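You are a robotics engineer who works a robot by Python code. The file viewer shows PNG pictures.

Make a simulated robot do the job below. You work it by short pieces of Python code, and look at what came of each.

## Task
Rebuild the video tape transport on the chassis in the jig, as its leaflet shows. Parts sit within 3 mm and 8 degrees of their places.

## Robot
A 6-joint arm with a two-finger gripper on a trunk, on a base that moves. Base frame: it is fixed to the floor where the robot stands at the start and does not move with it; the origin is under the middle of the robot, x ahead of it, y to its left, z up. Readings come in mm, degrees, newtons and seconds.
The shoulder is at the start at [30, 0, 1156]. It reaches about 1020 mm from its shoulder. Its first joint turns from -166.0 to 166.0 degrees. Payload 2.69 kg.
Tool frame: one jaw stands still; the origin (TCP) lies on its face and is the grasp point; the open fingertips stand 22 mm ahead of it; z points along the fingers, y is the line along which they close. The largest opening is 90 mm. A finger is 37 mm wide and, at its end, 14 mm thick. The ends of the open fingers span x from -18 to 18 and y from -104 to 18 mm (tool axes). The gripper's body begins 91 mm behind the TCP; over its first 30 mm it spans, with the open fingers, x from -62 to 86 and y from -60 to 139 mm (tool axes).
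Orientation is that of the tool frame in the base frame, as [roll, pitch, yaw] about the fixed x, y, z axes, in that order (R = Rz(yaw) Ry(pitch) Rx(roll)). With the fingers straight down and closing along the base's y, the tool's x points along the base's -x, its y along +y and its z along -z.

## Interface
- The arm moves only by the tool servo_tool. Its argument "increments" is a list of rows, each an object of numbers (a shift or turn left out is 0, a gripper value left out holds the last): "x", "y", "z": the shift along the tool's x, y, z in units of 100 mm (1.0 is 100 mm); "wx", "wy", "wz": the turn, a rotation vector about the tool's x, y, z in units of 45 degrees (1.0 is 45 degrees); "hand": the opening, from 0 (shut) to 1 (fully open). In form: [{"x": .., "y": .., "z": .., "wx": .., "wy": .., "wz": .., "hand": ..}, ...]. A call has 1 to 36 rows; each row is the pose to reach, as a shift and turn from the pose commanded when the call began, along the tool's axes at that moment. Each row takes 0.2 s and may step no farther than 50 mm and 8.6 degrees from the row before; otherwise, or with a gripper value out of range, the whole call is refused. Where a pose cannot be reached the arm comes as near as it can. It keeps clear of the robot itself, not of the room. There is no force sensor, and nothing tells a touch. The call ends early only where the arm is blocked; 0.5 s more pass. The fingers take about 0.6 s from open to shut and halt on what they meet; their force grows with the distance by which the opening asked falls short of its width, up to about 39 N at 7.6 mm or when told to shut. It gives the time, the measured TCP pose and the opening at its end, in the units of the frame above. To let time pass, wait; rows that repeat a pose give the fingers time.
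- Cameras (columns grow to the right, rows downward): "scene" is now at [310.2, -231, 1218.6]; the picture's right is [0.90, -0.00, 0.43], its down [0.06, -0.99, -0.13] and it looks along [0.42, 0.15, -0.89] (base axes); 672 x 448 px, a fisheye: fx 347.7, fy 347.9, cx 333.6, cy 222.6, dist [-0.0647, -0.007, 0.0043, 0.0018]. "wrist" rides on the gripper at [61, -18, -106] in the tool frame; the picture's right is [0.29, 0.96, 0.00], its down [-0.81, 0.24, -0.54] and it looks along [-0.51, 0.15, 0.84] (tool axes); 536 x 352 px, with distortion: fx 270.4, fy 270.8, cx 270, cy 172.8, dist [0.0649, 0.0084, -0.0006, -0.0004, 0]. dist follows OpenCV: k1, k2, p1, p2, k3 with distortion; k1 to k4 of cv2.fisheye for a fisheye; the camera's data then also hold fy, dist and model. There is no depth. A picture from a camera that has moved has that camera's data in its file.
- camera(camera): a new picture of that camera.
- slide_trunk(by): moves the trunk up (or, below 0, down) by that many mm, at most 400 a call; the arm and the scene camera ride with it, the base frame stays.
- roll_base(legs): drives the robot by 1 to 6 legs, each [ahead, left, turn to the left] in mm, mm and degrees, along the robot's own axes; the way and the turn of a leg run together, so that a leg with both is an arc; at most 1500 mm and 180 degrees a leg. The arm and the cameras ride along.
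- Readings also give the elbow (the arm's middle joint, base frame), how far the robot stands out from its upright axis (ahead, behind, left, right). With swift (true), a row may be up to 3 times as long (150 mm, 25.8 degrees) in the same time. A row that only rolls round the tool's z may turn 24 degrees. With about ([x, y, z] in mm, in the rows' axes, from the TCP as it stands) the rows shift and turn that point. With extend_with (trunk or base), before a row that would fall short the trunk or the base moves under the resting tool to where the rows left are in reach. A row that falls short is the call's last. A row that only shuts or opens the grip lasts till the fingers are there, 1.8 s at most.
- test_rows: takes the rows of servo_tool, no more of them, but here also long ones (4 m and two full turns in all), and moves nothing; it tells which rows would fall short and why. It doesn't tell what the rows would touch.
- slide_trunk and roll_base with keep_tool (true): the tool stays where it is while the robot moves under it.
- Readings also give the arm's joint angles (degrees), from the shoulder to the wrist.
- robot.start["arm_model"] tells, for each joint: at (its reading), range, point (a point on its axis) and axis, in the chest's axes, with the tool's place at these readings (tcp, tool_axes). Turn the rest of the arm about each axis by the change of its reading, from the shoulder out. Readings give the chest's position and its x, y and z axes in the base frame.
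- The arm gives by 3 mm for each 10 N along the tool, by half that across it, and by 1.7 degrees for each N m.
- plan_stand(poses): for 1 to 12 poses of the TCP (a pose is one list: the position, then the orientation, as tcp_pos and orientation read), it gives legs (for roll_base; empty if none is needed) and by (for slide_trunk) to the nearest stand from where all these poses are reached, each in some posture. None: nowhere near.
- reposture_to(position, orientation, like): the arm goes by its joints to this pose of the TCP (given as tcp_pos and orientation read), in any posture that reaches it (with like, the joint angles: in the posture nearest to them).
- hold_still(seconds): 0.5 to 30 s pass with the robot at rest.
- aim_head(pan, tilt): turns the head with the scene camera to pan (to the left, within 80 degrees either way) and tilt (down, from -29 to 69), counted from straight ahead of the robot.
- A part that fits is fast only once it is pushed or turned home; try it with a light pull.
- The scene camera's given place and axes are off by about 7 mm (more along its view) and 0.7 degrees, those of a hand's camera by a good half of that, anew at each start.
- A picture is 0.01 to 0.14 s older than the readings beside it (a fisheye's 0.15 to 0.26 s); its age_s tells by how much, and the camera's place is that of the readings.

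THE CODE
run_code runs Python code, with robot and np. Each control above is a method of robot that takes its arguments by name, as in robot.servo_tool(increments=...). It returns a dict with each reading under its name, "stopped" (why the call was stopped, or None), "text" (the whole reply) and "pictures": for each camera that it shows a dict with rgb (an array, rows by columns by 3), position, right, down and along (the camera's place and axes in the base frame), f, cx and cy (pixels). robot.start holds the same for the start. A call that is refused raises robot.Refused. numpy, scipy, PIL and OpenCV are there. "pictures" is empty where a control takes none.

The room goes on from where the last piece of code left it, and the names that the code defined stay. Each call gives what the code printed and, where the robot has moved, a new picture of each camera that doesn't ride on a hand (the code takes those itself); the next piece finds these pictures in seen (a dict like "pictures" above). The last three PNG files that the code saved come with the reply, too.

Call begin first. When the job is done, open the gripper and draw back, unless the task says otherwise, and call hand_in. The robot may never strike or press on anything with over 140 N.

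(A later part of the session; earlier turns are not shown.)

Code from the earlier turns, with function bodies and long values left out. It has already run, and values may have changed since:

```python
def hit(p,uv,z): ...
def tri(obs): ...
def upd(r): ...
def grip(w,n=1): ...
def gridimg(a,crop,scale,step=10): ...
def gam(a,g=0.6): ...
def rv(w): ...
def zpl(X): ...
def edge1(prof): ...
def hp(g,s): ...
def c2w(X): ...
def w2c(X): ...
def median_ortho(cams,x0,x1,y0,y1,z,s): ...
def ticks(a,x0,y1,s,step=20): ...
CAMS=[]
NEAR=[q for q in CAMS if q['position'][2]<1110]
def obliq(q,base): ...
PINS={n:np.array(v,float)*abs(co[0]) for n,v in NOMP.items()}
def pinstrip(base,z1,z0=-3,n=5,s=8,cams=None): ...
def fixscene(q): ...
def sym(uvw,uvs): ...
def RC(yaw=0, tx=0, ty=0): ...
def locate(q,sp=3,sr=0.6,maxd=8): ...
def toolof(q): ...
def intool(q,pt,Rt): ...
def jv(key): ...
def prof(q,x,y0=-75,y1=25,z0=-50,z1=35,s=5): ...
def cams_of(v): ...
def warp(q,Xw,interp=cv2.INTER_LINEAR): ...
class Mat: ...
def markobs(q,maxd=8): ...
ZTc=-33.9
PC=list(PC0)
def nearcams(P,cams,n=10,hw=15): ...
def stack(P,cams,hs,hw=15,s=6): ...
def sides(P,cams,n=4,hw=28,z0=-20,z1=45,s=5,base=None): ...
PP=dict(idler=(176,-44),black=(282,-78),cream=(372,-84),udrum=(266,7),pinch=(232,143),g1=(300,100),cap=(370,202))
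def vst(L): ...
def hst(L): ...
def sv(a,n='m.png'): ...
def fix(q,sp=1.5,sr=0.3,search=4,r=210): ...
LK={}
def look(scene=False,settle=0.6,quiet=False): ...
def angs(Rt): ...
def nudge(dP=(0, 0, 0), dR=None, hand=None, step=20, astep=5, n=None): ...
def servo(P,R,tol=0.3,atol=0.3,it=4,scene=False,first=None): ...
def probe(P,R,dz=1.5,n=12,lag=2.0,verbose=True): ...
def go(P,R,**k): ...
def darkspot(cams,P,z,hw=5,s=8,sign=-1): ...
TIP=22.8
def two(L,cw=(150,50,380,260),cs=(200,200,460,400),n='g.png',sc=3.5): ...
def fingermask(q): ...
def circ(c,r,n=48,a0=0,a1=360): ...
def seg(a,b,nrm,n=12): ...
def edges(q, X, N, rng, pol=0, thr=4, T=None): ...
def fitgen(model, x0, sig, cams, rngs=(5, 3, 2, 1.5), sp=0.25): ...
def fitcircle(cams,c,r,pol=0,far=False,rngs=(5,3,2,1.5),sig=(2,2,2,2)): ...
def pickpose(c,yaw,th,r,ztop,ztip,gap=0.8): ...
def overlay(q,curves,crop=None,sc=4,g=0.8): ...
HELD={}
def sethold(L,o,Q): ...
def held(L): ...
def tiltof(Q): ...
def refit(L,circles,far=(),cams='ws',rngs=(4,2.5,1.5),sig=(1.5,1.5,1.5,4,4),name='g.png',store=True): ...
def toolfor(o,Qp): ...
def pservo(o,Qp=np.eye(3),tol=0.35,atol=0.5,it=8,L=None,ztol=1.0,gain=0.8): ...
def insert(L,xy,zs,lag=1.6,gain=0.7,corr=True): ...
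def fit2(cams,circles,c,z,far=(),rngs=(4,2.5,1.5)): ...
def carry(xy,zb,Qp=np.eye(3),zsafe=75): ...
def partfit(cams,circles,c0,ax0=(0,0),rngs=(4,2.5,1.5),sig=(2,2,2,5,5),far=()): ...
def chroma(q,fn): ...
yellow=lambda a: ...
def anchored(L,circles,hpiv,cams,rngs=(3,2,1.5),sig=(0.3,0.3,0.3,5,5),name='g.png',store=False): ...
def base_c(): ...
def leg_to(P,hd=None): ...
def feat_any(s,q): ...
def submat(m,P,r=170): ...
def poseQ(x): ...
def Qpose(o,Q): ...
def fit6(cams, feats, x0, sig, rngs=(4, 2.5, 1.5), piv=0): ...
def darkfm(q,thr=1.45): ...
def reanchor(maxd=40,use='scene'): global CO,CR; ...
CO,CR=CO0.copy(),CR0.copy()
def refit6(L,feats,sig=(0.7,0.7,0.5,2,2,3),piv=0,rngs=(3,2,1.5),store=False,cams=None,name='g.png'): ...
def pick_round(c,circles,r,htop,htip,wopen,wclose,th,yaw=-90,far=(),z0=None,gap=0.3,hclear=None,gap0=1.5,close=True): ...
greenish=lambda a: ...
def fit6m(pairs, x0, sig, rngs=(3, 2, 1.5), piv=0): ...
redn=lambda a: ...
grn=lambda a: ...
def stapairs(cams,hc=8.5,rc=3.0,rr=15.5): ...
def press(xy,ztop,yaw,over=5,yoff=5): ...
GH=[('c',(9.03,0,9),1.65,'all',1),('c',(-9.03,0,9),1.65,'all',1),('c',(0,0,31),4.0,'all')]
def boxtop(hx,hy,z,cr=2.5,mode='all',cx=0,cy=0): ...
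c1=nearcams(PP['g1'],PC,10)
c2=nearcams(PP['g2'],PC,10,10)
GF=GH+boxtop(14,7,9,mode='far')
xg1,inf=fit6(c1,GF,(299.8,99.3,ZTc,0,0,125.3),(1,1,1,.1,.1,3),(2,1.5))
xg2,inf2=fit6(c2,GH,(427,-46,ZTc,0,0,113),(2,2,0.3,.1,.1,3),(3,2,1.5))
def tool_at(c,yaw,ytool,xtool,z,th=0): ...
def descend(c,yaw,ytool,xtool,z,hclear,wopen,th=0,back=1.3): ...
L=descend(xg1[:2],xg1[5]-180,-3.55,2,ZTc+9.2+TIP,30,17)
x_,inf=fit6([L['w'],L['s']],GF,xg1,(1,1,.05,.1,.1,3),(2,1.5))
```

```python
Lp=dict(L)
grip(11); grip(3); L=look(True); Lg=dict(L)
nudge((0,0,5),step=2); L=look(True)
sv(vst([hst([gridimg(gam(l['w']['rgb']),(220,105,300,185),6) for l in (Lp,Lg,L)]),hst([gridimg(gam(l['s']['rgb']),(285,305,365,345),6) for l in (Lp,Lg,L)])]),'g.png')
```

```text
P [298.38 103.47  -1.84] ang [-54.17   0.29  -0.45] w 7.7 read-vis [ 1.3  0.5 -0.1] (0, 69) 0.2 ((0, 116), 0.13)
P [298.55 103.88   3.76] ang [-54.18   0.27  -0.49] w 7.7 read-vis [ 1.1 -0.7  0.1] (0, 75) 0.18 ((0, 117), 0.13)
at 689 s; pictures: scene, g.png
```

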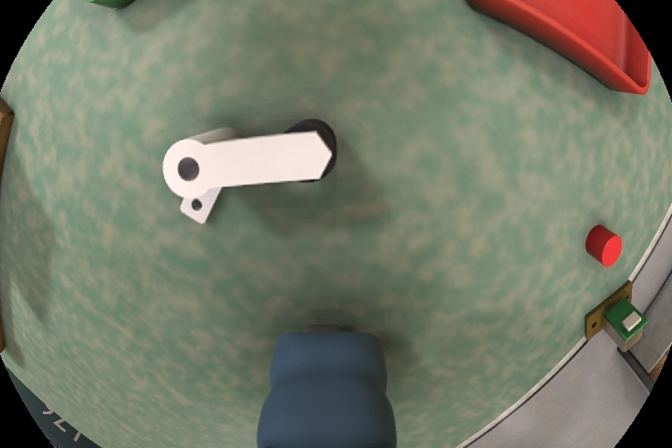

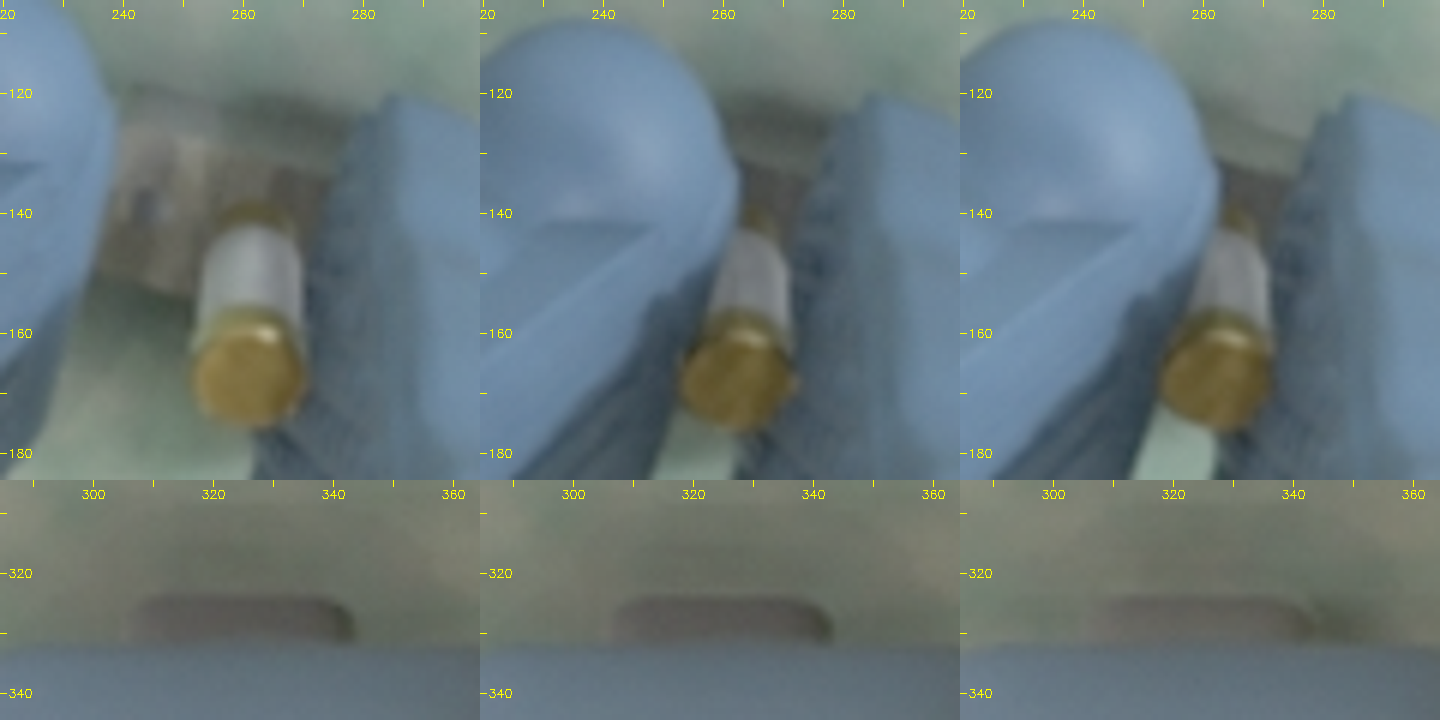

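```python
GH=[('c',(9.03,0,9),1.65,'all',1),('c',(-9.03,0,9),1.65,'all',1),('c',(0,0,31.7),4.05,'all')]
x_,inf=fit6([Lg['w']],[GH[2]],xg1,(1,1,.05,.05,.05,.05),(3,2,1.5)); print(x_.round(2),inf['n'],inf['med'])
sethold(Lg,(x_[0],x_[1],ZTc),rv([0,0,125.55])); print(HELD['o'],HELD['Q'])
cR=(PINS['gr1']+PINS['gr2'])/2; cLg=(PINS['gl1']+PINS['gl2'])/2; QG=rv([0,0,90])
L=carry(cR,42,QG,zsafe=80)
def sideviews(pans=(30,-30),tilt=38):
    out=[]
    for pan in pans:
        upd(robot.aim_head(pan=pan,tilt=tilt)); out.append(look(True)['s'])
    upd(robot.aim_head(pan=0,tilt=20)); return out
L=look(True); Sv=sideviews()
GALL=[GH[2]]+boxtop(14,7,9)+boxtop(14,7,0,mode='near')
o,Q=held(L); x0=Qpose(o,Q)
x_,inf=fit6([L['w'],L['s']]+Sv,GALL,x0,(.01,.01,.01,.01,.01,.01),(1,))
sv(vst([hst([overlay(q,inf['curves']) for q in (L['w'],L['s'])]),hst([overlay(q,inf['curves']) for q in Sv])]),'g.png')
```

```text
[298.95  99.14 -33.81  -0.46   0.22 125.55] 15 0.1723126391338171
[ 2.327 -3.685 32.061] [[-0.005  1.    -0.008]
 [ 1.     0.005 -0.005]
 [-0.005 -0.008 -1.   ]]
  e [-0.15 -0.63  8.91] a 0.36 (7, 50) 0.12 7.7
  e [-0.49  0.   -0.34] a 0.12 (7, 48) 0.12 7.7
  e [ 0.09 -0.13  0.53] a 0.11 (7, 46) 0.12 7.7
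P [ 54.3  -30.43  74.58] ang [-89.7    0.18  -0.45] w 7.7 read-vis [-0.3 -0.5 -0.2] (7, 47) 0.1 ((17, 97), 0.12)
P [ 54.29 -30.43  74.58] ang [-89.7    0.18  -0.46] w 7.7 read-vis [-0.3 -0.5 -0.2] (7, 44) 0.12 ((13, 0), 0.09)
P [ 54.29 -30.44  74.62] ang [-89.69   0.18  -0.46] w 7.7 read-vis [-0.3 -0.4 -0.3] (7, 46) 0.13 ((8, 80), 0.12)
at 702 s; pictures: scene, g.png
```

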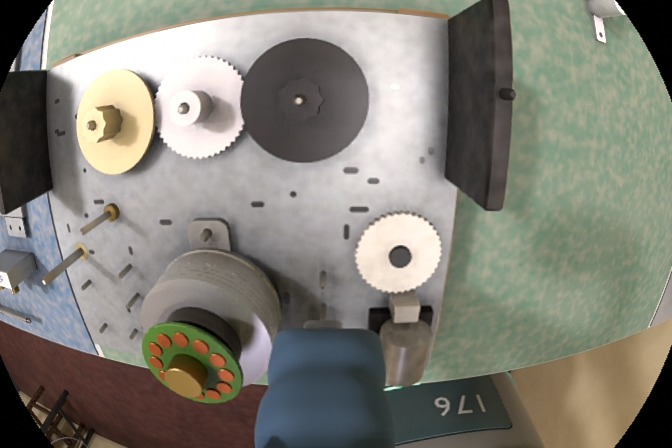

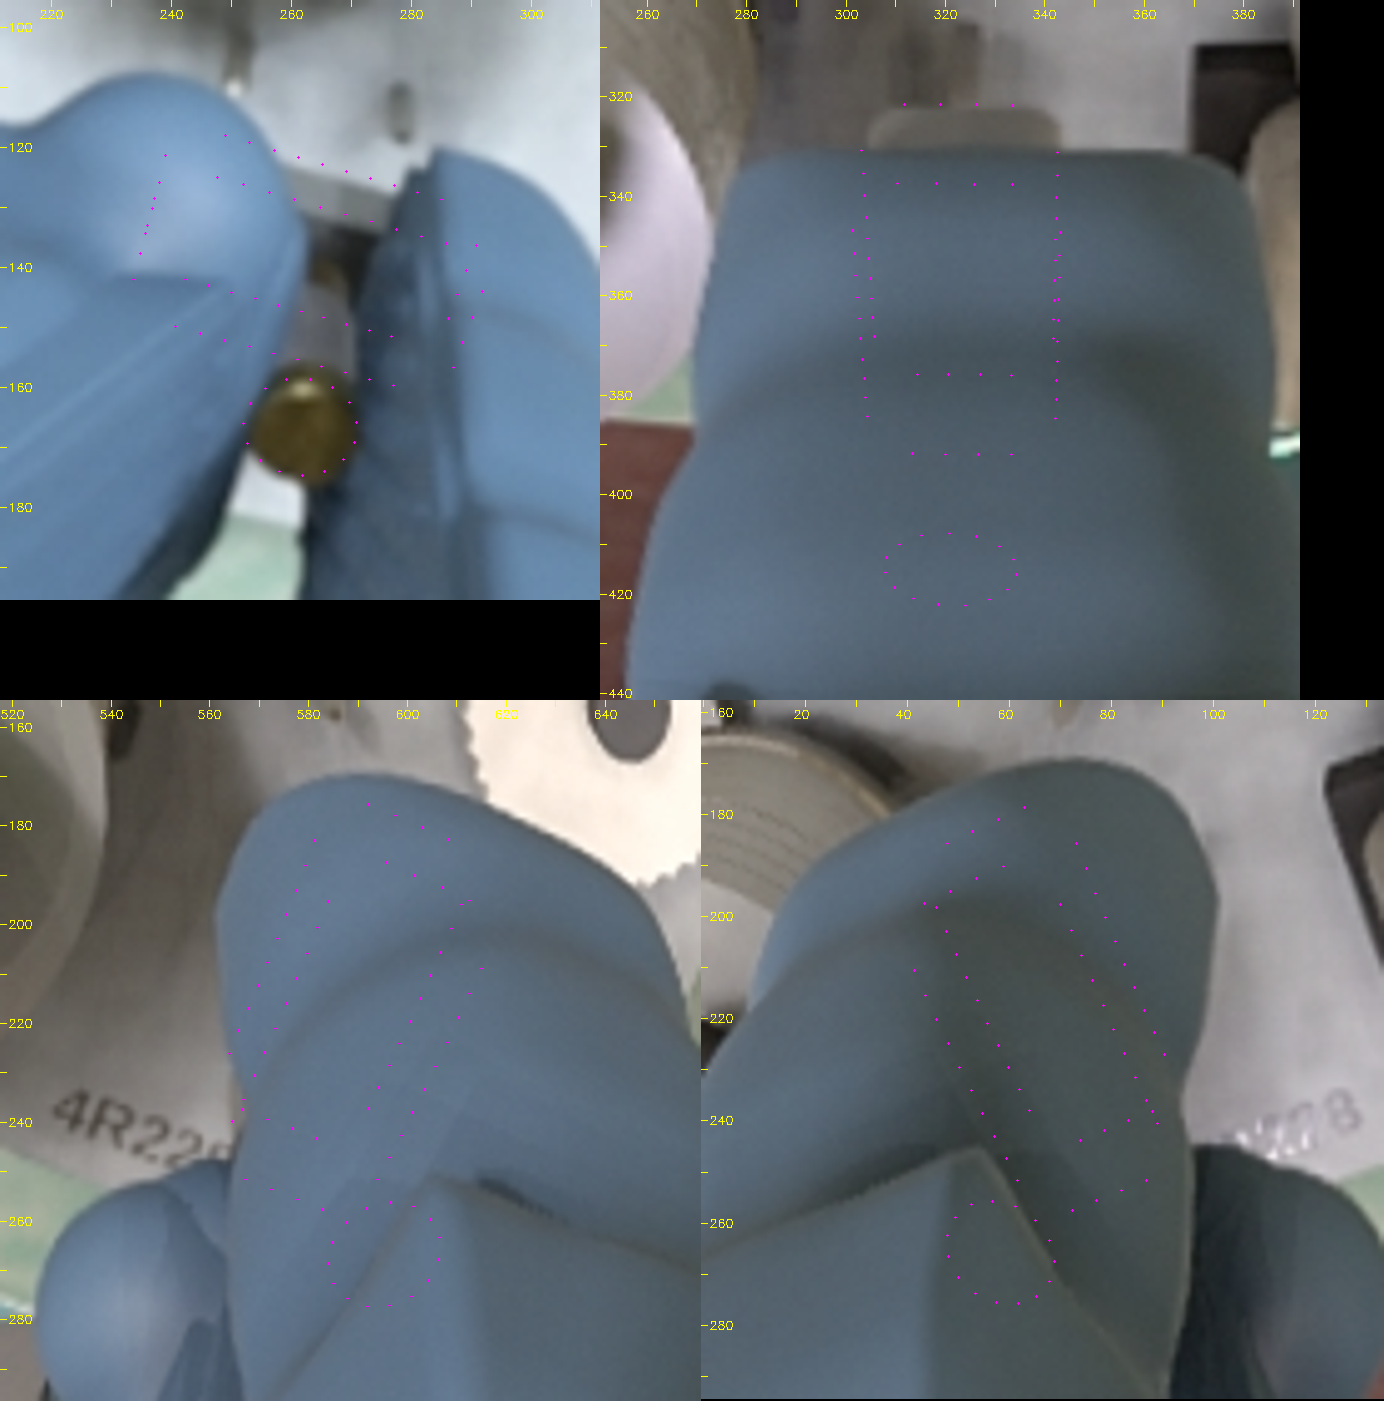

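```python
HELD['o']=HELD['o']+[-0.3,-0.15,0]
nudge((0,0,-12),step=5); L=look(); L=pservo((*cR,17),QG,L=L,it=6,tol=0.3)
L,ims=insert(L,cR,(14.5,13,11.5,10,8,6,4.5,3,1.5),lag=1.3)
L=look(True); two(L,(200,90,320,200),(260,280,390,390),sc=5)
```

```text
P [ 54.57 -29.91  62.67] ang [-89.69   0.17  -0.5 ] w 7.7 read-vis [ 0.  -0.7  0.2] (6, 34) 0.11 
  e [ 0.68  0.26 13.61] a 0.13 (6, 34) 0.11 7.7
  e [ 0.1  -0.08 -0.09] a 0.1 (5, 30) 0.12 7.7
cmd z 14.5 part [ 0.17 -0.21 14.23] ang [-89.68   0.2   -0.47] 7.7 (5, 30)
cmd z 13 part [-0.29 -0.37 13.05] ang [-89.67   0.18  -0.48] 7.7 (7, 29)
cmd z 11.5 part [ 0.14  0.52 11.94] ang [-89.67   0.16  -0.46] 7.7 (5, 29)
cmd z 10 part [-0.44  0.37 10.4 ] ang [-89.69   0.2   -0.5 ] 7.7 (5, 26)
cmd z 8 part [-0.19 -0.32  7.87] ang [-89.72   0.15  -0.4 ] 7.7 (5, 26)
cmd z 6 part [-0.17 -0.35  6.58] ang [-89.72   0.16  -0.38] 7.7 (5, 25)
cmd z 4.5 part [-0.15 -0.3   5.23] ang [-89.72   0.16  -0.4 ] 7.7 (7, 25)
cmd z 3 part [-0.13 -0.3   4.13] ang [-89.76   0.16  -0.29] 7.7 (6, 26)
cmd z 1.5 part [-0.13 -0.05  2.78] ang [-89.75   0.23  -0.29] 7.7 (6, 24)
P [ 53.89 -30.17  34.83] ang [-89.75   0.24  -0.29] w 7.7 read-vis [-0.4 -0.1  0.8] (6, 24) 0.14 ((15, 55), 0.15)
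at 716 s; pictures: scene, g.png
```

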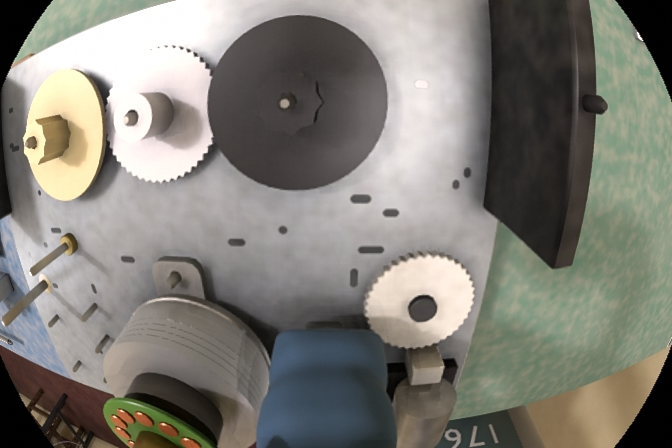

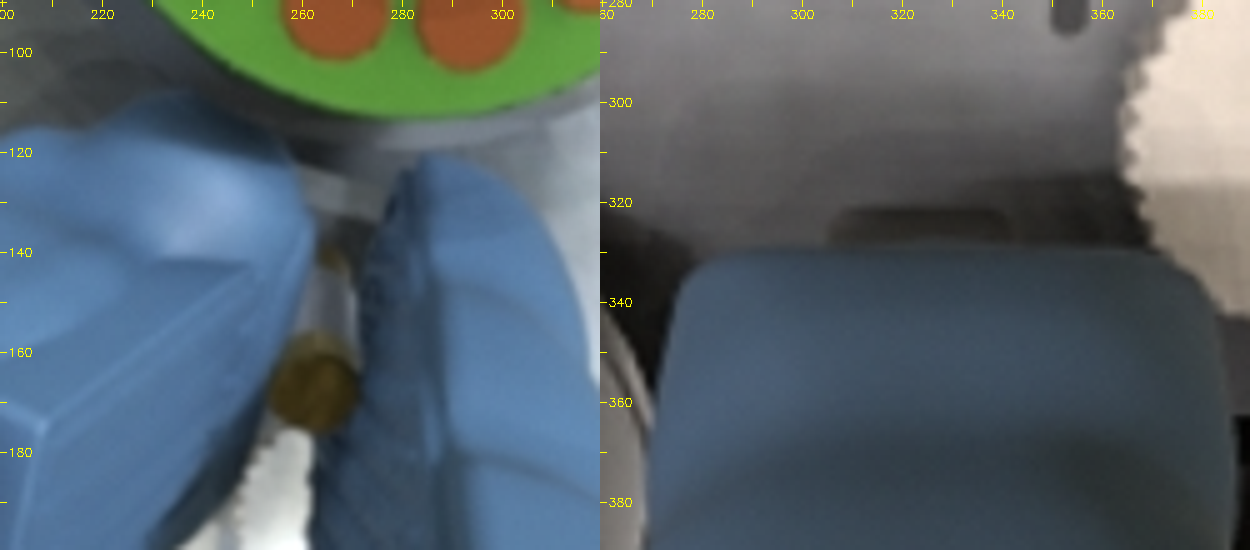

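```python
nudge((0,0,1.0)); grip(15); nudge((0,1.5,1)); nudge((0,0,55),step=10); grip(60); L=look(True)
nudge((25,-20,20)); L2=look(True)
x_,inf=fit6([L['w'],L['s'],L2['w'],L2['s']],[GH[2]]+boxtop(14,7,9,mode='far'),(*cR,0,0,0,90),(1,1,2,3,3,3),(3,2,1.5)); print(x_.round(2),inf['n'],inf['med'],inf['sd'].round(2))
sv(hst([overlay(q,inf['curves']) for q in (L['s'],L2['w'])]),'g.png')
```

```text
P [ 54.81 -27.28  89.85] ang [-89.76   0.4   -0.34] w 59.7 read-vis [ 0.5  0.2 -0.7] (7, 76) 0.09 ((17, 100), 0.14)
P [ 79.22 -47.37 111.83] ang [-89.76   0.36  -0.33] w 59.7 read-vis [ 0.4 -0.1  1.4] (9, 85) 0.11 ((16, 101), 0.15)
[ 52.2  -34.35   0.1   -0.56   0.33  90.36] 208 0.2887558305616076 [0.04 0.06 0.07 0.13 0.1  0.25]
at 723 s; pictures: scene, g.png
```

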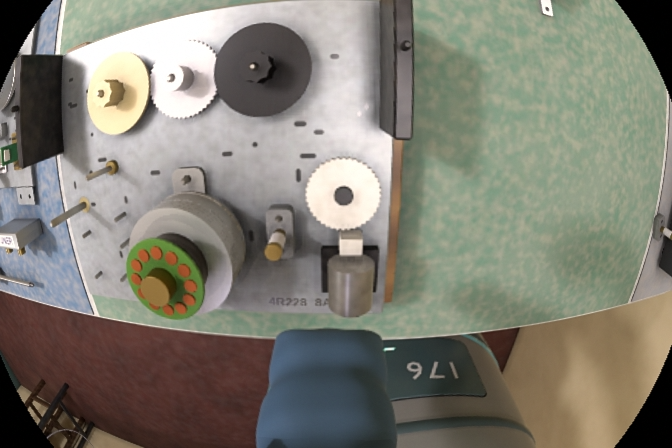

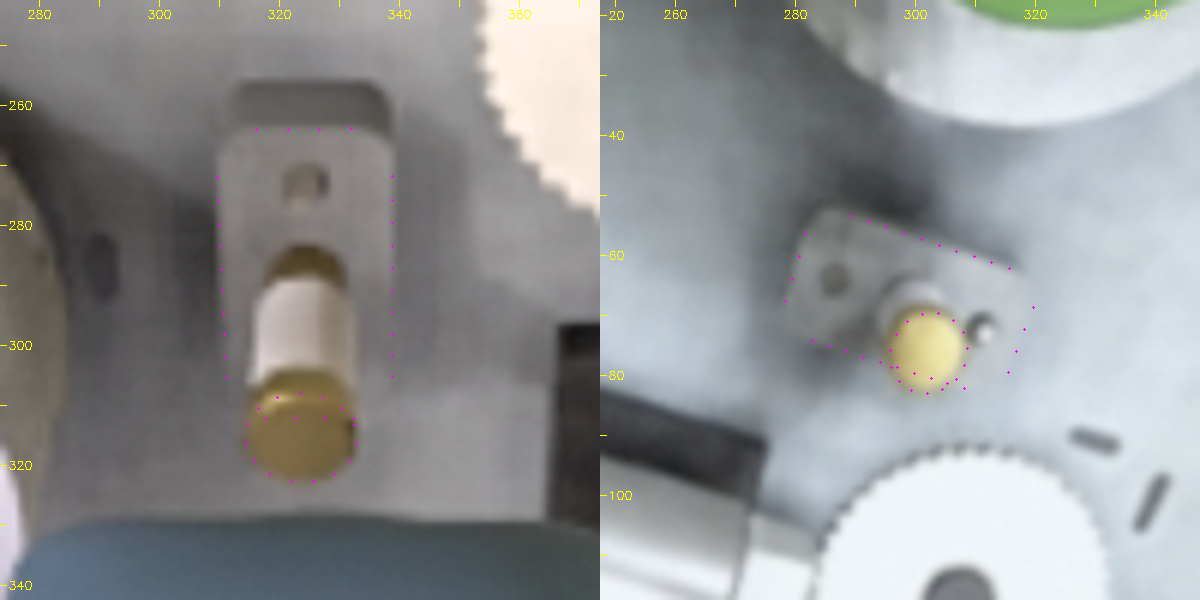

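```python
go((300,-40,200),RC(-90)); grip(90)
BX=[]
for P in ((400,-110,200),(440,-20,200)):
    go(P,RC(-90)); L=look(True); BX.append(L)
sv(hst([gridimg(l['s']['rgb'],(250,0,672,448),1.9,20) for l in BX]),'g.png')
```

```text
P [ 399.71 -109.25  199.8 ] ang [-89.94  -0.06   0.01] w 89.6 read-vis [ 0.5 -0.8 -0.2] (0, 86) 0.06 ((0, 121), 0.08)
P [438.68 -20.37 202.04] ang [-89.97   0.33  -0.29] w 89.6 read-vis [ 1.  -0.1 -0.5] (0, 61) 0.09 ((0, 128), 0.09)
at 729 s; pictures: scene, g.png
```

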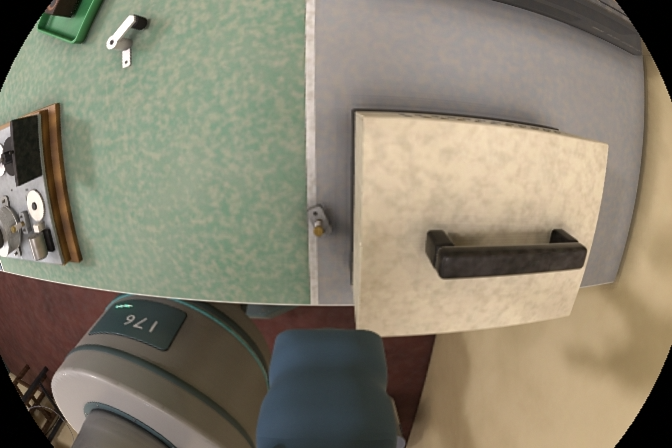

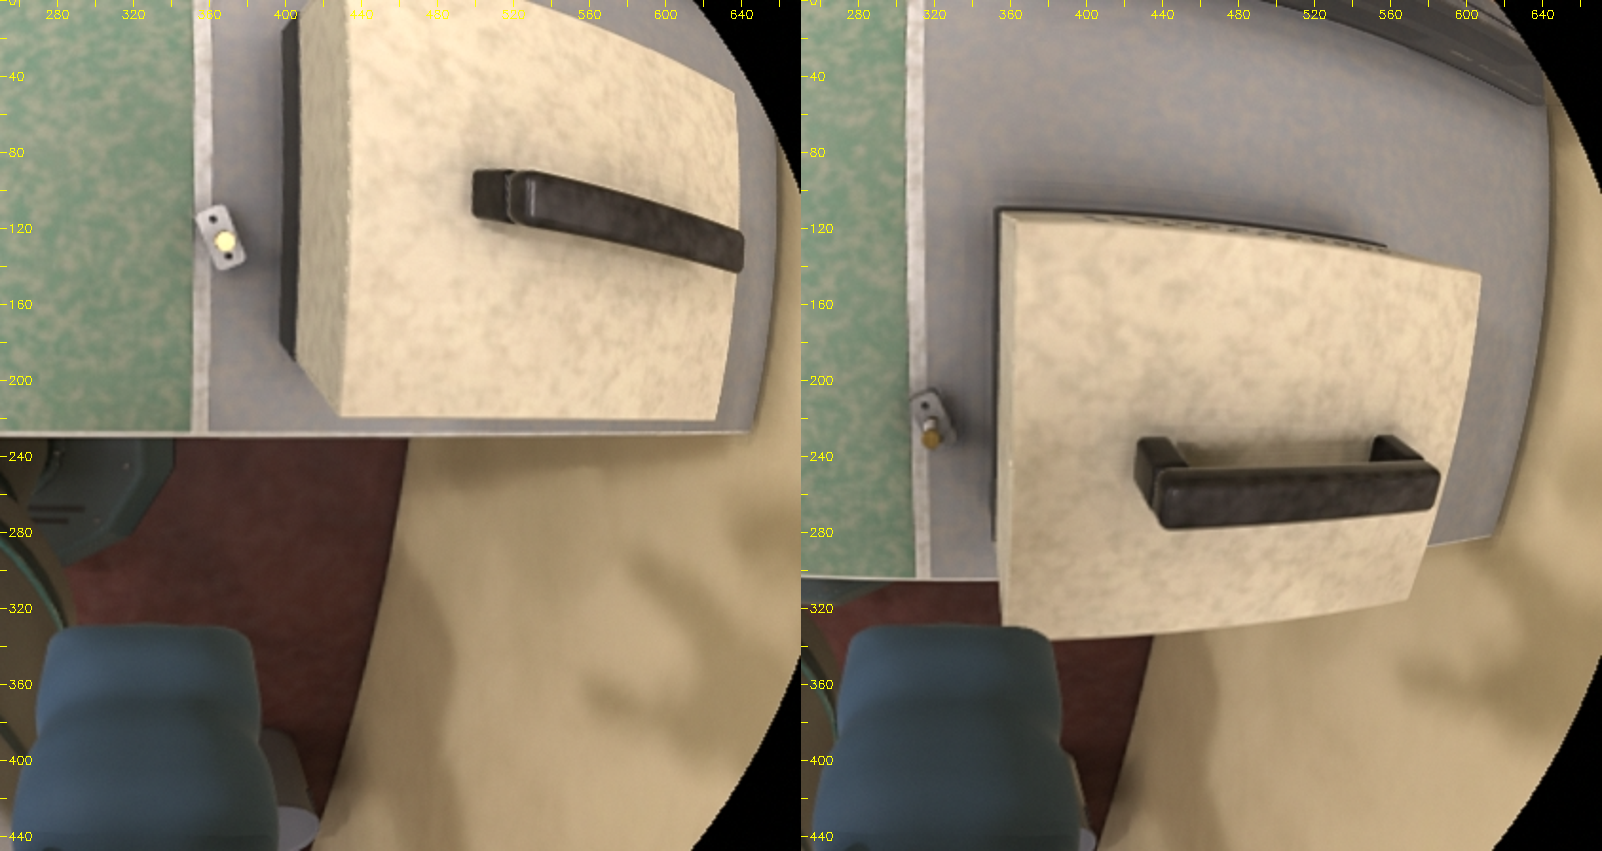

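```python
a,b=BX[0]['s'],BX[1]['s']
for n,u1,u2 in (('top corner near',(429,219),(356,337)),('top far',(626,221),(569,315)),('top back',(636,48),(607,144)),('handle top',(526,118),(440,277)),('handle foot',(499,114),(426,250)),('base',(397,181),(350,284))):
    X,e=tri([(a,u1),(b,u2)]); print(n,w2c(X).round(1),e[0])
xg2,inf2=fit6([a,b,BX[0]['w'],BX[1]['w']]+c2,GH,xg2,(2,2,0.3,.1,.1,3),(2,1.5)); print(xg2.round(2),inf2['n'],inf2['med'])
```

```text
top corner near [456.4 -92.7  80.1] [-0.6 -0.3]
top far [644.4 -94.1  77.9] [-0. -0.]
top back [641.9  53.   79.2] [-0.4 -0.2]
handle top [498.2 -27.9 110.7] [-0.1 -0.1]
handle foot [498.8 -27.9  76.2] [-0.5 -0.3]
base [451.5 -87.3  12.5] [3.7 1.6]
[427.28 -46.21 -33.89   0.06  -0.24 113.04] 1154 0.2365912240170701
at 729 s; pictures: none, as the robot has not moved
```

```python
upd(robot.aim_head(pan=40,tilt=10))
P,R=tool_at(xg2[:2],-90,-5,-6,ZTc+9.2+TIP); print(P)
grip(17); go(P+[-15,0,150],R); go(P+[-8,0,70],R,step=15)
L=servo(P+[0,0,40],R,0.7)
L=look(True); sv(hst([L['w']['rgb'],L['s']['rgb']]),'b.png')
nudge((0,0,-20),step=5); L=look()
nudge(P+[0,0,3]-L['P'],step=4); L=look()
P,R=tool_at(xg2[:2],-90,-3.9,-6,ZTc+9.2+TIP)
L=servo(P,R,0.5,0.5,3,False,L)
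GT=[GH[2],GH[0],GH[1]]+boxtop(14,7,9,mode='far')
x_,inf=fit6([L['w']],GT,xg2,(1,1,.05,.1,.1,3),(2,1.5)); print(x_.round(2),inf['n'],inf['med'])
sv(overlay(L['w'],inf['curves']),'g.png')
```

```text
[421.276 -41.213  -1.9  ]
servo 3 err [-0.03  0.18 -0.45] ang [-90.02  -0.19   0.22] (0, 48) 0.1
P [421.23 -41.05  37.63] ang [-90.02  -0.17   0.23] w 17.4 read-vis [ 1.4 -0.3 -0.4] (0, 48) 0.11 ((0, 179), 0.16)
P [420.48 -40.38  17.84] ang [-90.    -0.15   0.21] w 17.4 read-vis [ 0.5  0.1 -0.3] (0, 49) 0.16 
P [422.15 -42.16   1.17] ang [-90.02  -0.13   0.26] w 17.4 read-vis [ 0.9 -0.8  0.3] (0, 37) 0.13 
servo 1 err [-0.14  0.43  0.11] ang [-90.04  -0.1   -0.39] (0, 35) 0.14
[427.63 -46.23 -33.89   0.13  -0.3  110.35] 59 0.2434959614389397
at 744 s; pictures: scene, b.png, g.png
```

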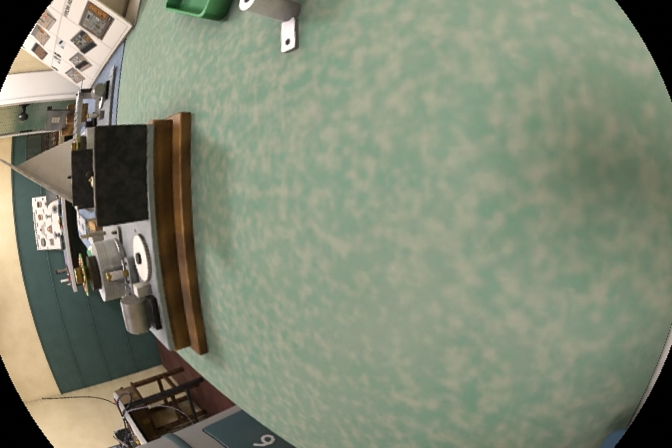

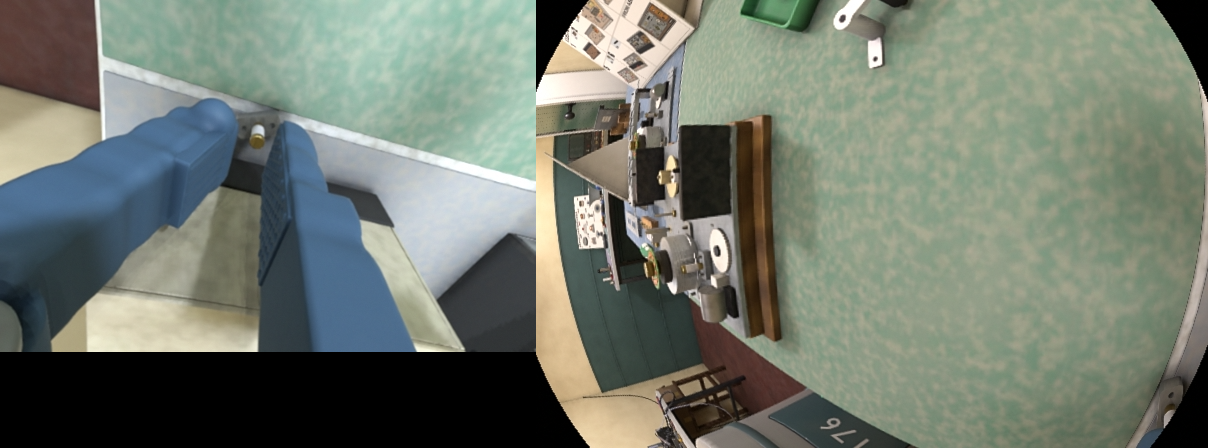

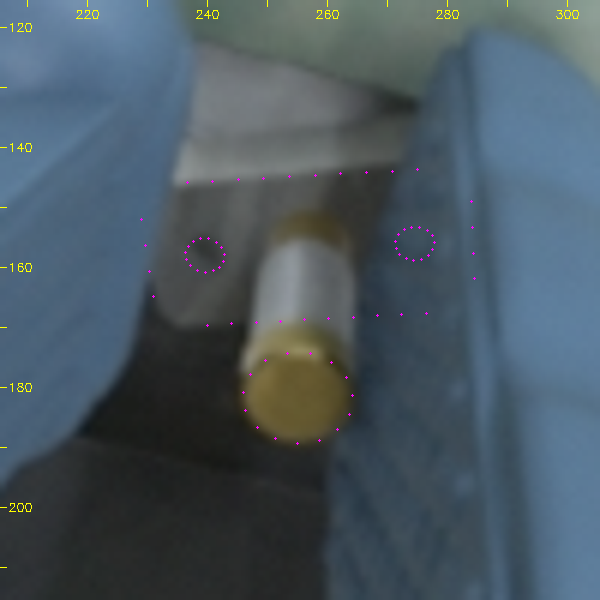

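```python
Lp=dict(L)
GT=[GH[2],GH[1]]+boxtop(14,7,9)[:2]+boxtop(14,7,0,mode='near')[:2]
xp,inf=fit6([Lp['w']],GT,xg2,(1,1,.05,.1,.1,3),(2,1.5,1)); print(xp.round(2),inf['n'],inf['med'],inf['sd'].round(2))
grip(11); grip(3); L=look(); Lg=dict(L)
x_,inf=fit6([Lg['w']],GT,xp,(1,1,.05,.1,.1,1),(2,1.5,1)); print(x_.round(2),inf['n'],inf['med'],inf['sd'].round(2))
nudge((0,0,5),step=2); L=look()
sv(hst([gridimg(gam(l['w']['rgb']),(220,115,300,195),6) for l in (Lp,Lg,L)]),'g.png')
nudge((-25,0,25),step=6); nudge((-60,0,60),step=20); upd(robot.aim_head(pan=0,tilt=20)); L=look(True)
sv(hst([gridimg(gam(L['w']['rgb']),(220,115,300,195),6),gridimg(gam(L['s']['rgb']),(290,290,390,370),6)]),'b.png')
```

```text
[427.24 -46.33 -33.89   0.05   0.46 112.85] 82 0.1967787740417403 [0.06 0.05 0.05 0.09 0.18 0.32]
P [420.87 -42.09  -1.72] ang [-90.05   0.    -0.26] w 7.9 read-vis [ 1.7  0.2 -0.6] (0, 35) 0.13 
[427.4  -45.21 -33.89   0.04   0.48 119.23] 22 0.2550460650777014 [0.08 0.11 0.05 0.1  0.1  1.02]
P [420.34 -40.44   2.76] ang [-90.06   0.01  -0.22] w 7.9 read-vis [1.  0.  0.6] (0, 36) 0.16 
P [335.7  -40.78  88.05] ang [-90.02  -0.05  -0.25] w 7.9 read-vis [-0.1 -0.8 -1. ] (0, 137) 0.12 ((0, 136), 0.1)
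at 752 s; pictures: scene, g.png, b.png
```

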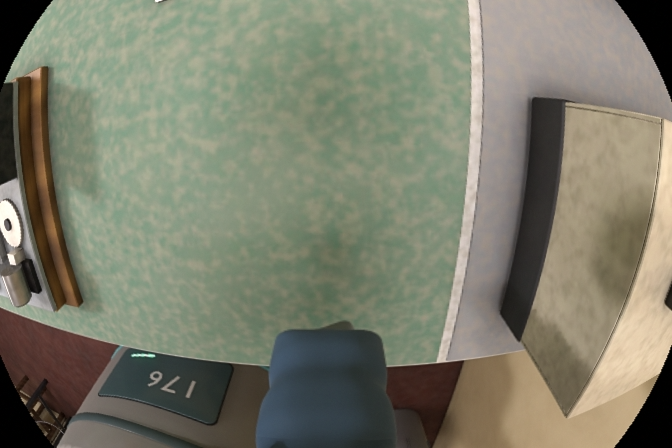

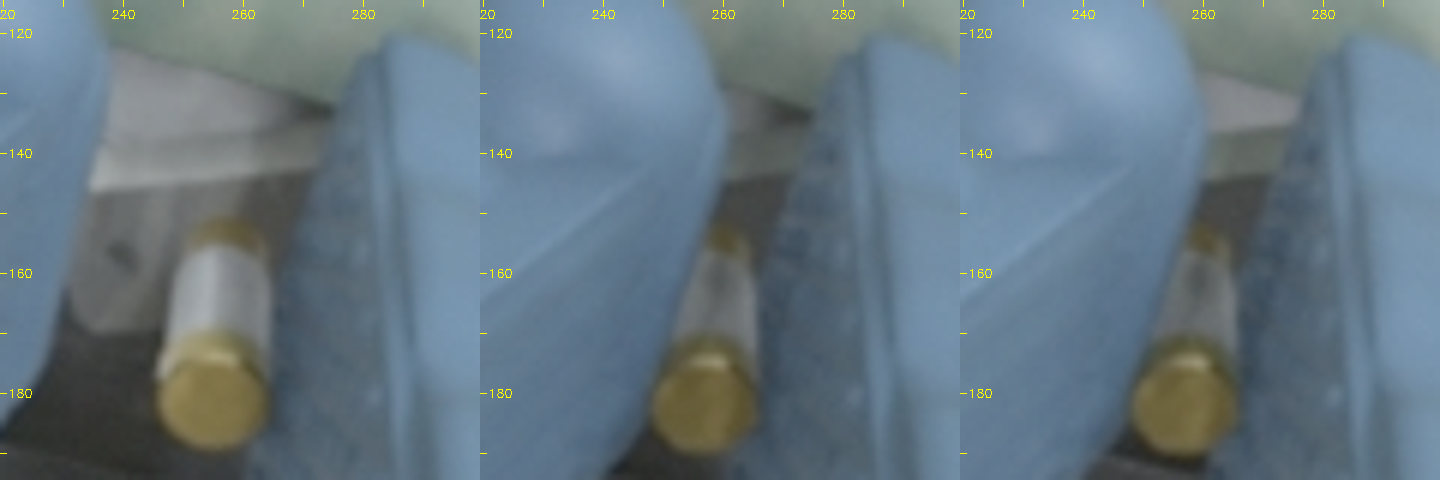

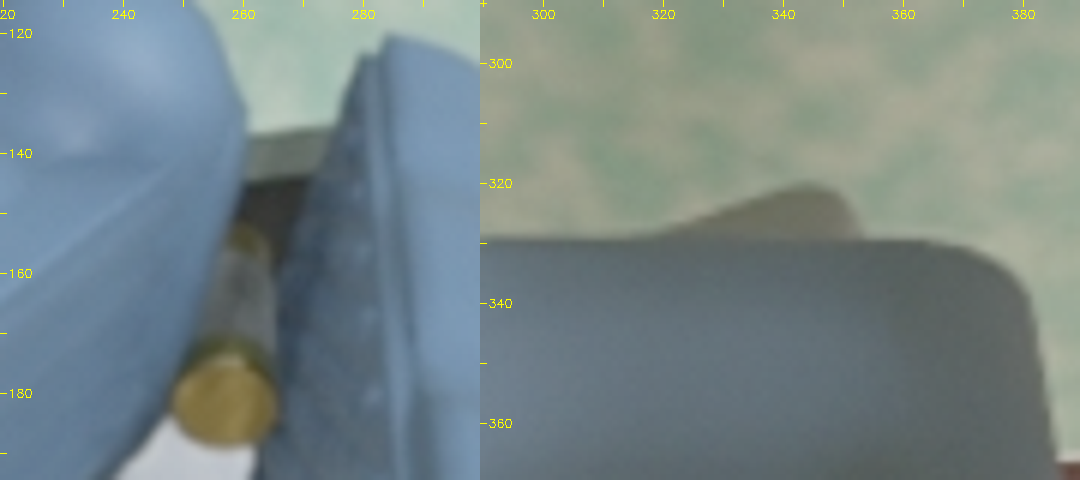

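```python
sethold(Lg,(427.35,-45.55,ZTc),rv([0,0,114])); print(HELD['o'])
def edgeline(q,pts_along,axis,lo,hi,z,chan=None):
    # subpixel edge along image columns (axis=0) within rows lo..hi(function of col); returns chassis points on height z
    a=q['rgb'].astype(float); g=np.log(a.mean(2)+5) if chan is None else chan(a+2)
    U=[]
    for c in pts_along:
        r0,r1=int(lo(c)),int(hi(c)); U.append((c,edge1(g[r0:r1+1,c])+r0))
    X=w2c(hit(q,U,c2w([*LK['P'][:2],z])[2])); d=np.linalg.svd(X[:,:2]-X[:,:2].mean(0))[2][0]
    return np.degrees(np.arctan2(d[1],d[0]))%180,X.mean(0),np.round(U,1)
o,Q=held(L); print(o)
print(edgeline(L['s'],range(324,341),0,lambda c:327-(c-324)*0.37-3,lambda c:min(327-(c-324)*0.37+3,328),o[2])[:2])
print(edgeline(L['w'],range(262,270),0,lambda c:141,lambda c:147,o[2]+9)[:2])
print(edgeline(L['w'],range(263,274),0,lambda c:133,lambda c:140,o[2])[:2])
GE=[GH[2]]+boxtop(14,7,9)[:2]+boxtop(14,7,0,3,mode='near')
x_=refit6(L,GE,sig=(0.4,0.4,0.1,0.7,0.7,4),piv=30,rngs=(2.5,1.5,1))
```

```text
[-6.344 -3.452 32.204]
[342.185 -44.203  55.872]
(np.float64(23.982000736136705), array([337.251, -32.541,  55.881]))
(np.float64(115.1050615276438), array([333.904, -43.032,  64.869]))
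(np.float64(114.89701370868382), array([333.332, -41.93 ,  55.87 ]))
fit [342.   -42.96  55.93   2.94  -0.32 120.  ] diff [-0.18  1.25  0.06  2.89 -0.33  5.98] sd [0.08 0.1  0.09 0.9  0.5  0.79] 29 0.15
at 752 s; pictures: g.png
```

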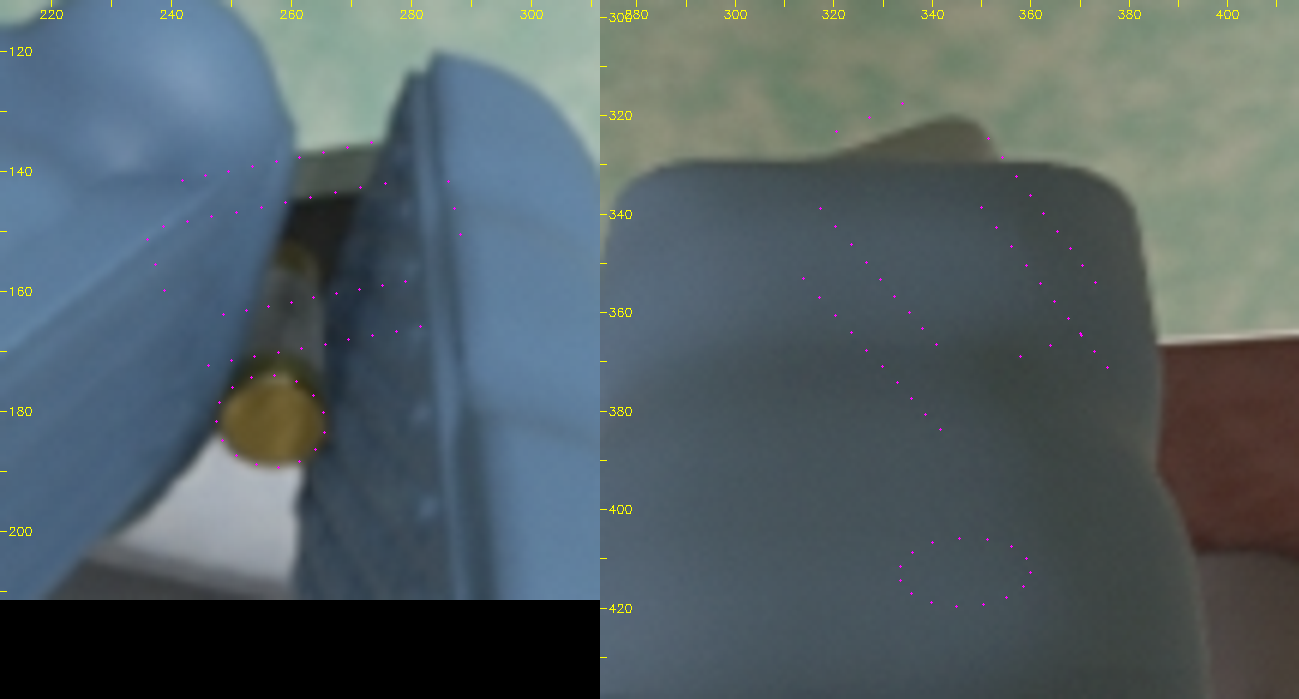

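```python
sethold(L,o,rv([0,0,114.5]))
L=carry(cLg,42,QG,zsafe=85); print(angs(L['Rt']))
L=look(True); o,Q=held(L); print(o)
x_,inf=fit6([L['w'],L['s']],GALL,Qpose(o,Q),(.01,.01,.01,.01,.01,.01),(1,))
sv(hst([overlay(q,inf['curves']) for q in (L['w'],L['s'])]),'g.png')
```

```text
e [-0.26  0.62  8.02] a 0.41 (8, 32) 0.11 7.9
  e [-0.06 -1.17  0.  ] a 0.37 (7, 28) 0.12 7.9
  e [ 0.16  0.05 -0.6 ] a 0.34 (8, 28) 0.11 7.9
[-114.209    0.049   -0.151]
P [-56.44 -28.36  73.54] ang [-114.22    0.01   -0.1 ] w 7.9 read-vis [-0.6 -1.2  0.7] (8, 28) 0.11 ((20, 8), 0.1)
[-52.024 -34.145  41.344]
at 762 s; pictures: scene, g.png
```

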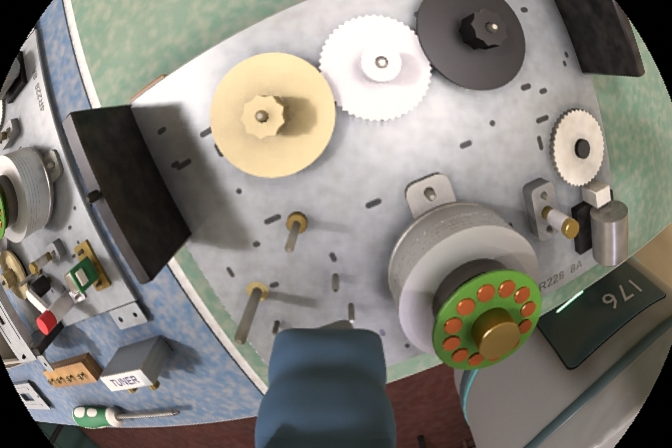

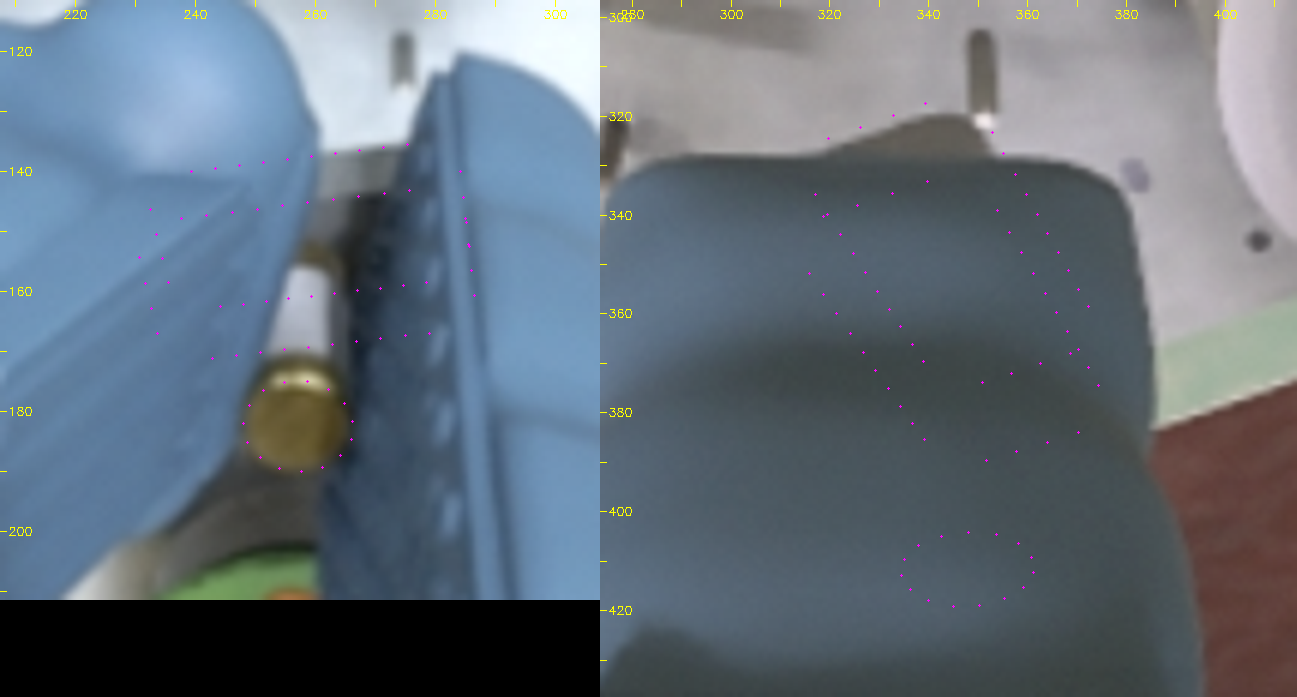

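```python
HELD['o']=HELD['o']+[0.15,-0.5,0]
nudge((0,0,-12),step=5); L=look(); L=pservo((*cLg,17),QG,L=L,it=6,tol=0.3)
L,ims=insert(L,cLg,(14.5,13,11.5,10,8,6,4.5,3),lag=1.3)
L=look(True); two(L,(200,90,320,200),(260,280,390,390),sc=5)
```

```text
P [-56.88 -28.17  62.3 ] ang [-114.21    0.05   -0.13] w 7.9 read-vis [0.6 0.7 0.7] (7, 24) 0.11 
  e [-0.63 -0.27 13.11] a 0.35 (7, 24) 0.11 7.9
  e [-0.49  0.76 -0.02] a 0.37 (8, 18) 0.18 7.9
  e [ 0.03 -0.03 -0.34] a 0.41 (7, 18) 0.15 7.9
cmd z 14.5 part [ 0.43 -0.95 14.94] ang [-114.69   -0.44   -0.22] 7.9 (6, 17)
cmd z 13 part [-0.45 -0.01 12.65] ang [-114.69   -0.43   -0.29] 7.9 (5, 15)
cmd z 11.5 part [ 0.6  -0.04 11.34] ang [-114.68   -0.43   -0.26] 7.9 (5, 14)
cmd z 10 part [ 0.2  -0.19 10.03] ang [-114.68   -0.49   -0.22] 7.9 (6, 14)
cmd z 8 part [-0.03 -0.25  7.79] ang [-114.66   -0.54   -0.25] 7.9 (6, 13)
cmd z 6 part [-0.1  -0.32  5.74] ang [-114.64   -0.55   -0.29] 7.9 (7, 13)
cmd z 4.5 part [-0.06  0.11  4.46] ang [-114.71   -0.42   -0.29] 7.9 (7, 13)
cmd z 3 part [-0.07  0.24  3.58] ang [-114.66   -0.51   -0.29] 7.9 (6, 13)
P [-56.52 -28.05  35.76] ang [-114.66   -0.53   -0.3 ] w 7.9 read-vis [1.4 0.1 1.3] (6, 12) 0.14 ((17, 3), 0.09)
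at 776 s; pictures: scene, g.png
```

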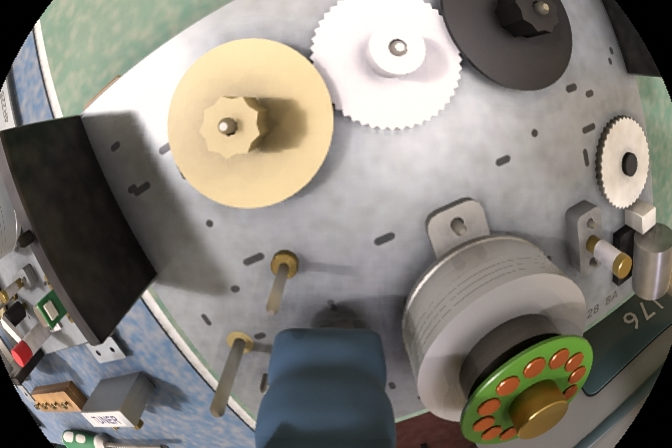

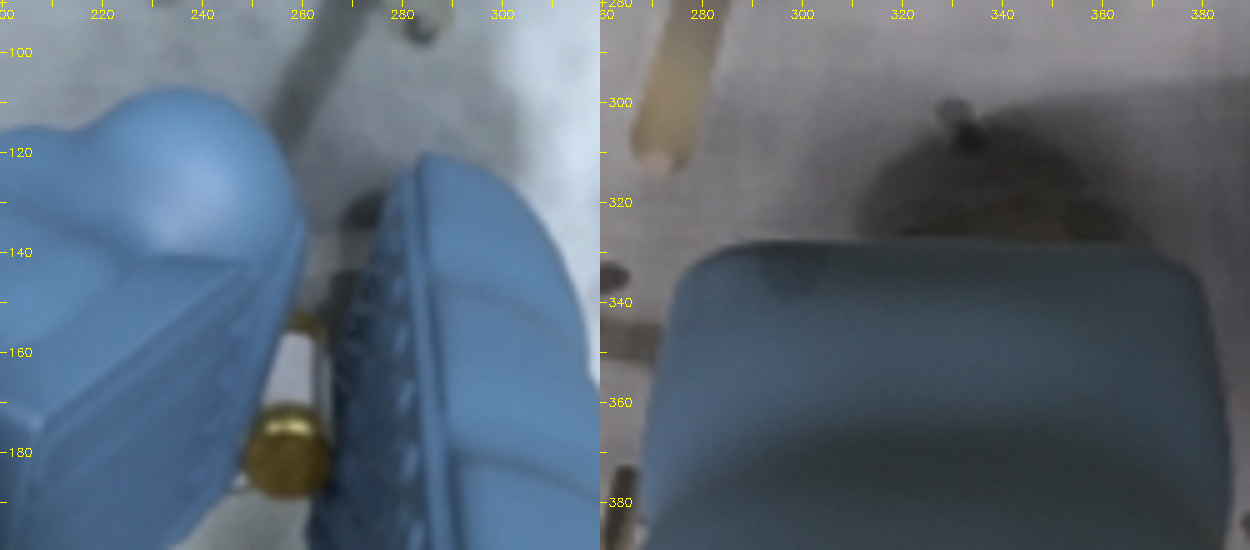

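```python
nudge((0,0,0.7)); grip(15); nudge((0.6,1.4,1)); nudge((0,0,60),step=10); grip(90); L=look(True)
go((-50,-50,120),RC(-40)); L2=look(True)
x_,inf=fit6([L['w'],L['s'],L2['w'],L2['s']],[GH[2]]+boxtop(14,7,9,mode='far'),(*cLg,0,0,0,90),(1,1,2,3,3,3),(3,2,1.5)); print(x_.round(2),inf['n'],inf['med'],inf['sd'].round(2))
sv(hst([overlay(q,inf['curves']) for q in (L['s'],L2['s'])]),'g.png')
AV=[]
go((200,60,130),RC(-40))
for P,yw in (((395,190,100),0),((385,130,90),-60),((400,150,110),-100),((380,230,100),20)):
    go(P,RC(yw)); L=look(True); AV+=[L['w'],L['s']]
ca=nearcams((416,187),AV+PC,10,10)
sv(vst([stack((416,187),ca,hs,24,6) for hs in ((0,2,3,4,18),(22,25,26,27,28))]),'b.png')
```

```text
P [-55.19 -25.88  96.73] ang [-114.71   -0.37   -0.53] w 89.9 read-vis [ 0.4 -0.9  0.7] (11, 47) 0.11 ((19, 18), 0.1)
P [-50.5  -48.92 119.84] ang [-39.9    0.06   0.35] w 89.9 read-vis [-0.2 -1.1 -0.3] (18, 15) 0.15 ((18, 70), 0.06)
[-52.51 -33.67   0.25   0.31  -0.18  91.38] 179 0.24471814206686815 [0.05 0.08 0.07 0.16 0.11 0.33]
P [394.9  189.85  99.8 ] ang [-0.01  0.29 -0.08] w 89.9 read-vis [ 0.3  0.3 -0. ] (0, 118) 0.12 ((0, 110), 0.09)
P [383.94 129.51  90.4 ] ang [-59.89   0.04   0.27] w 89.9 read-vis [1.8 0.1 0.2] (0, 110) 0.12 ((0, 133), 0.1)
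P [398.8  150.47 110.6 ] ang [-99.92   0.25  -0.21] w 89.9 read-vis [ 0.9 -0.6  0.1] (0, 122) 0.11 ((0, 85), 0.09)
P [379.   229.97  99.72] ang [19.83  0.24 -0.03] w 89.9 read-vis [ 1.3 -0.2  0.4] (0, 168) 0.12 ((0, 132), 0.11)
at 798 s; pictures: scene, g.png, b.png
```

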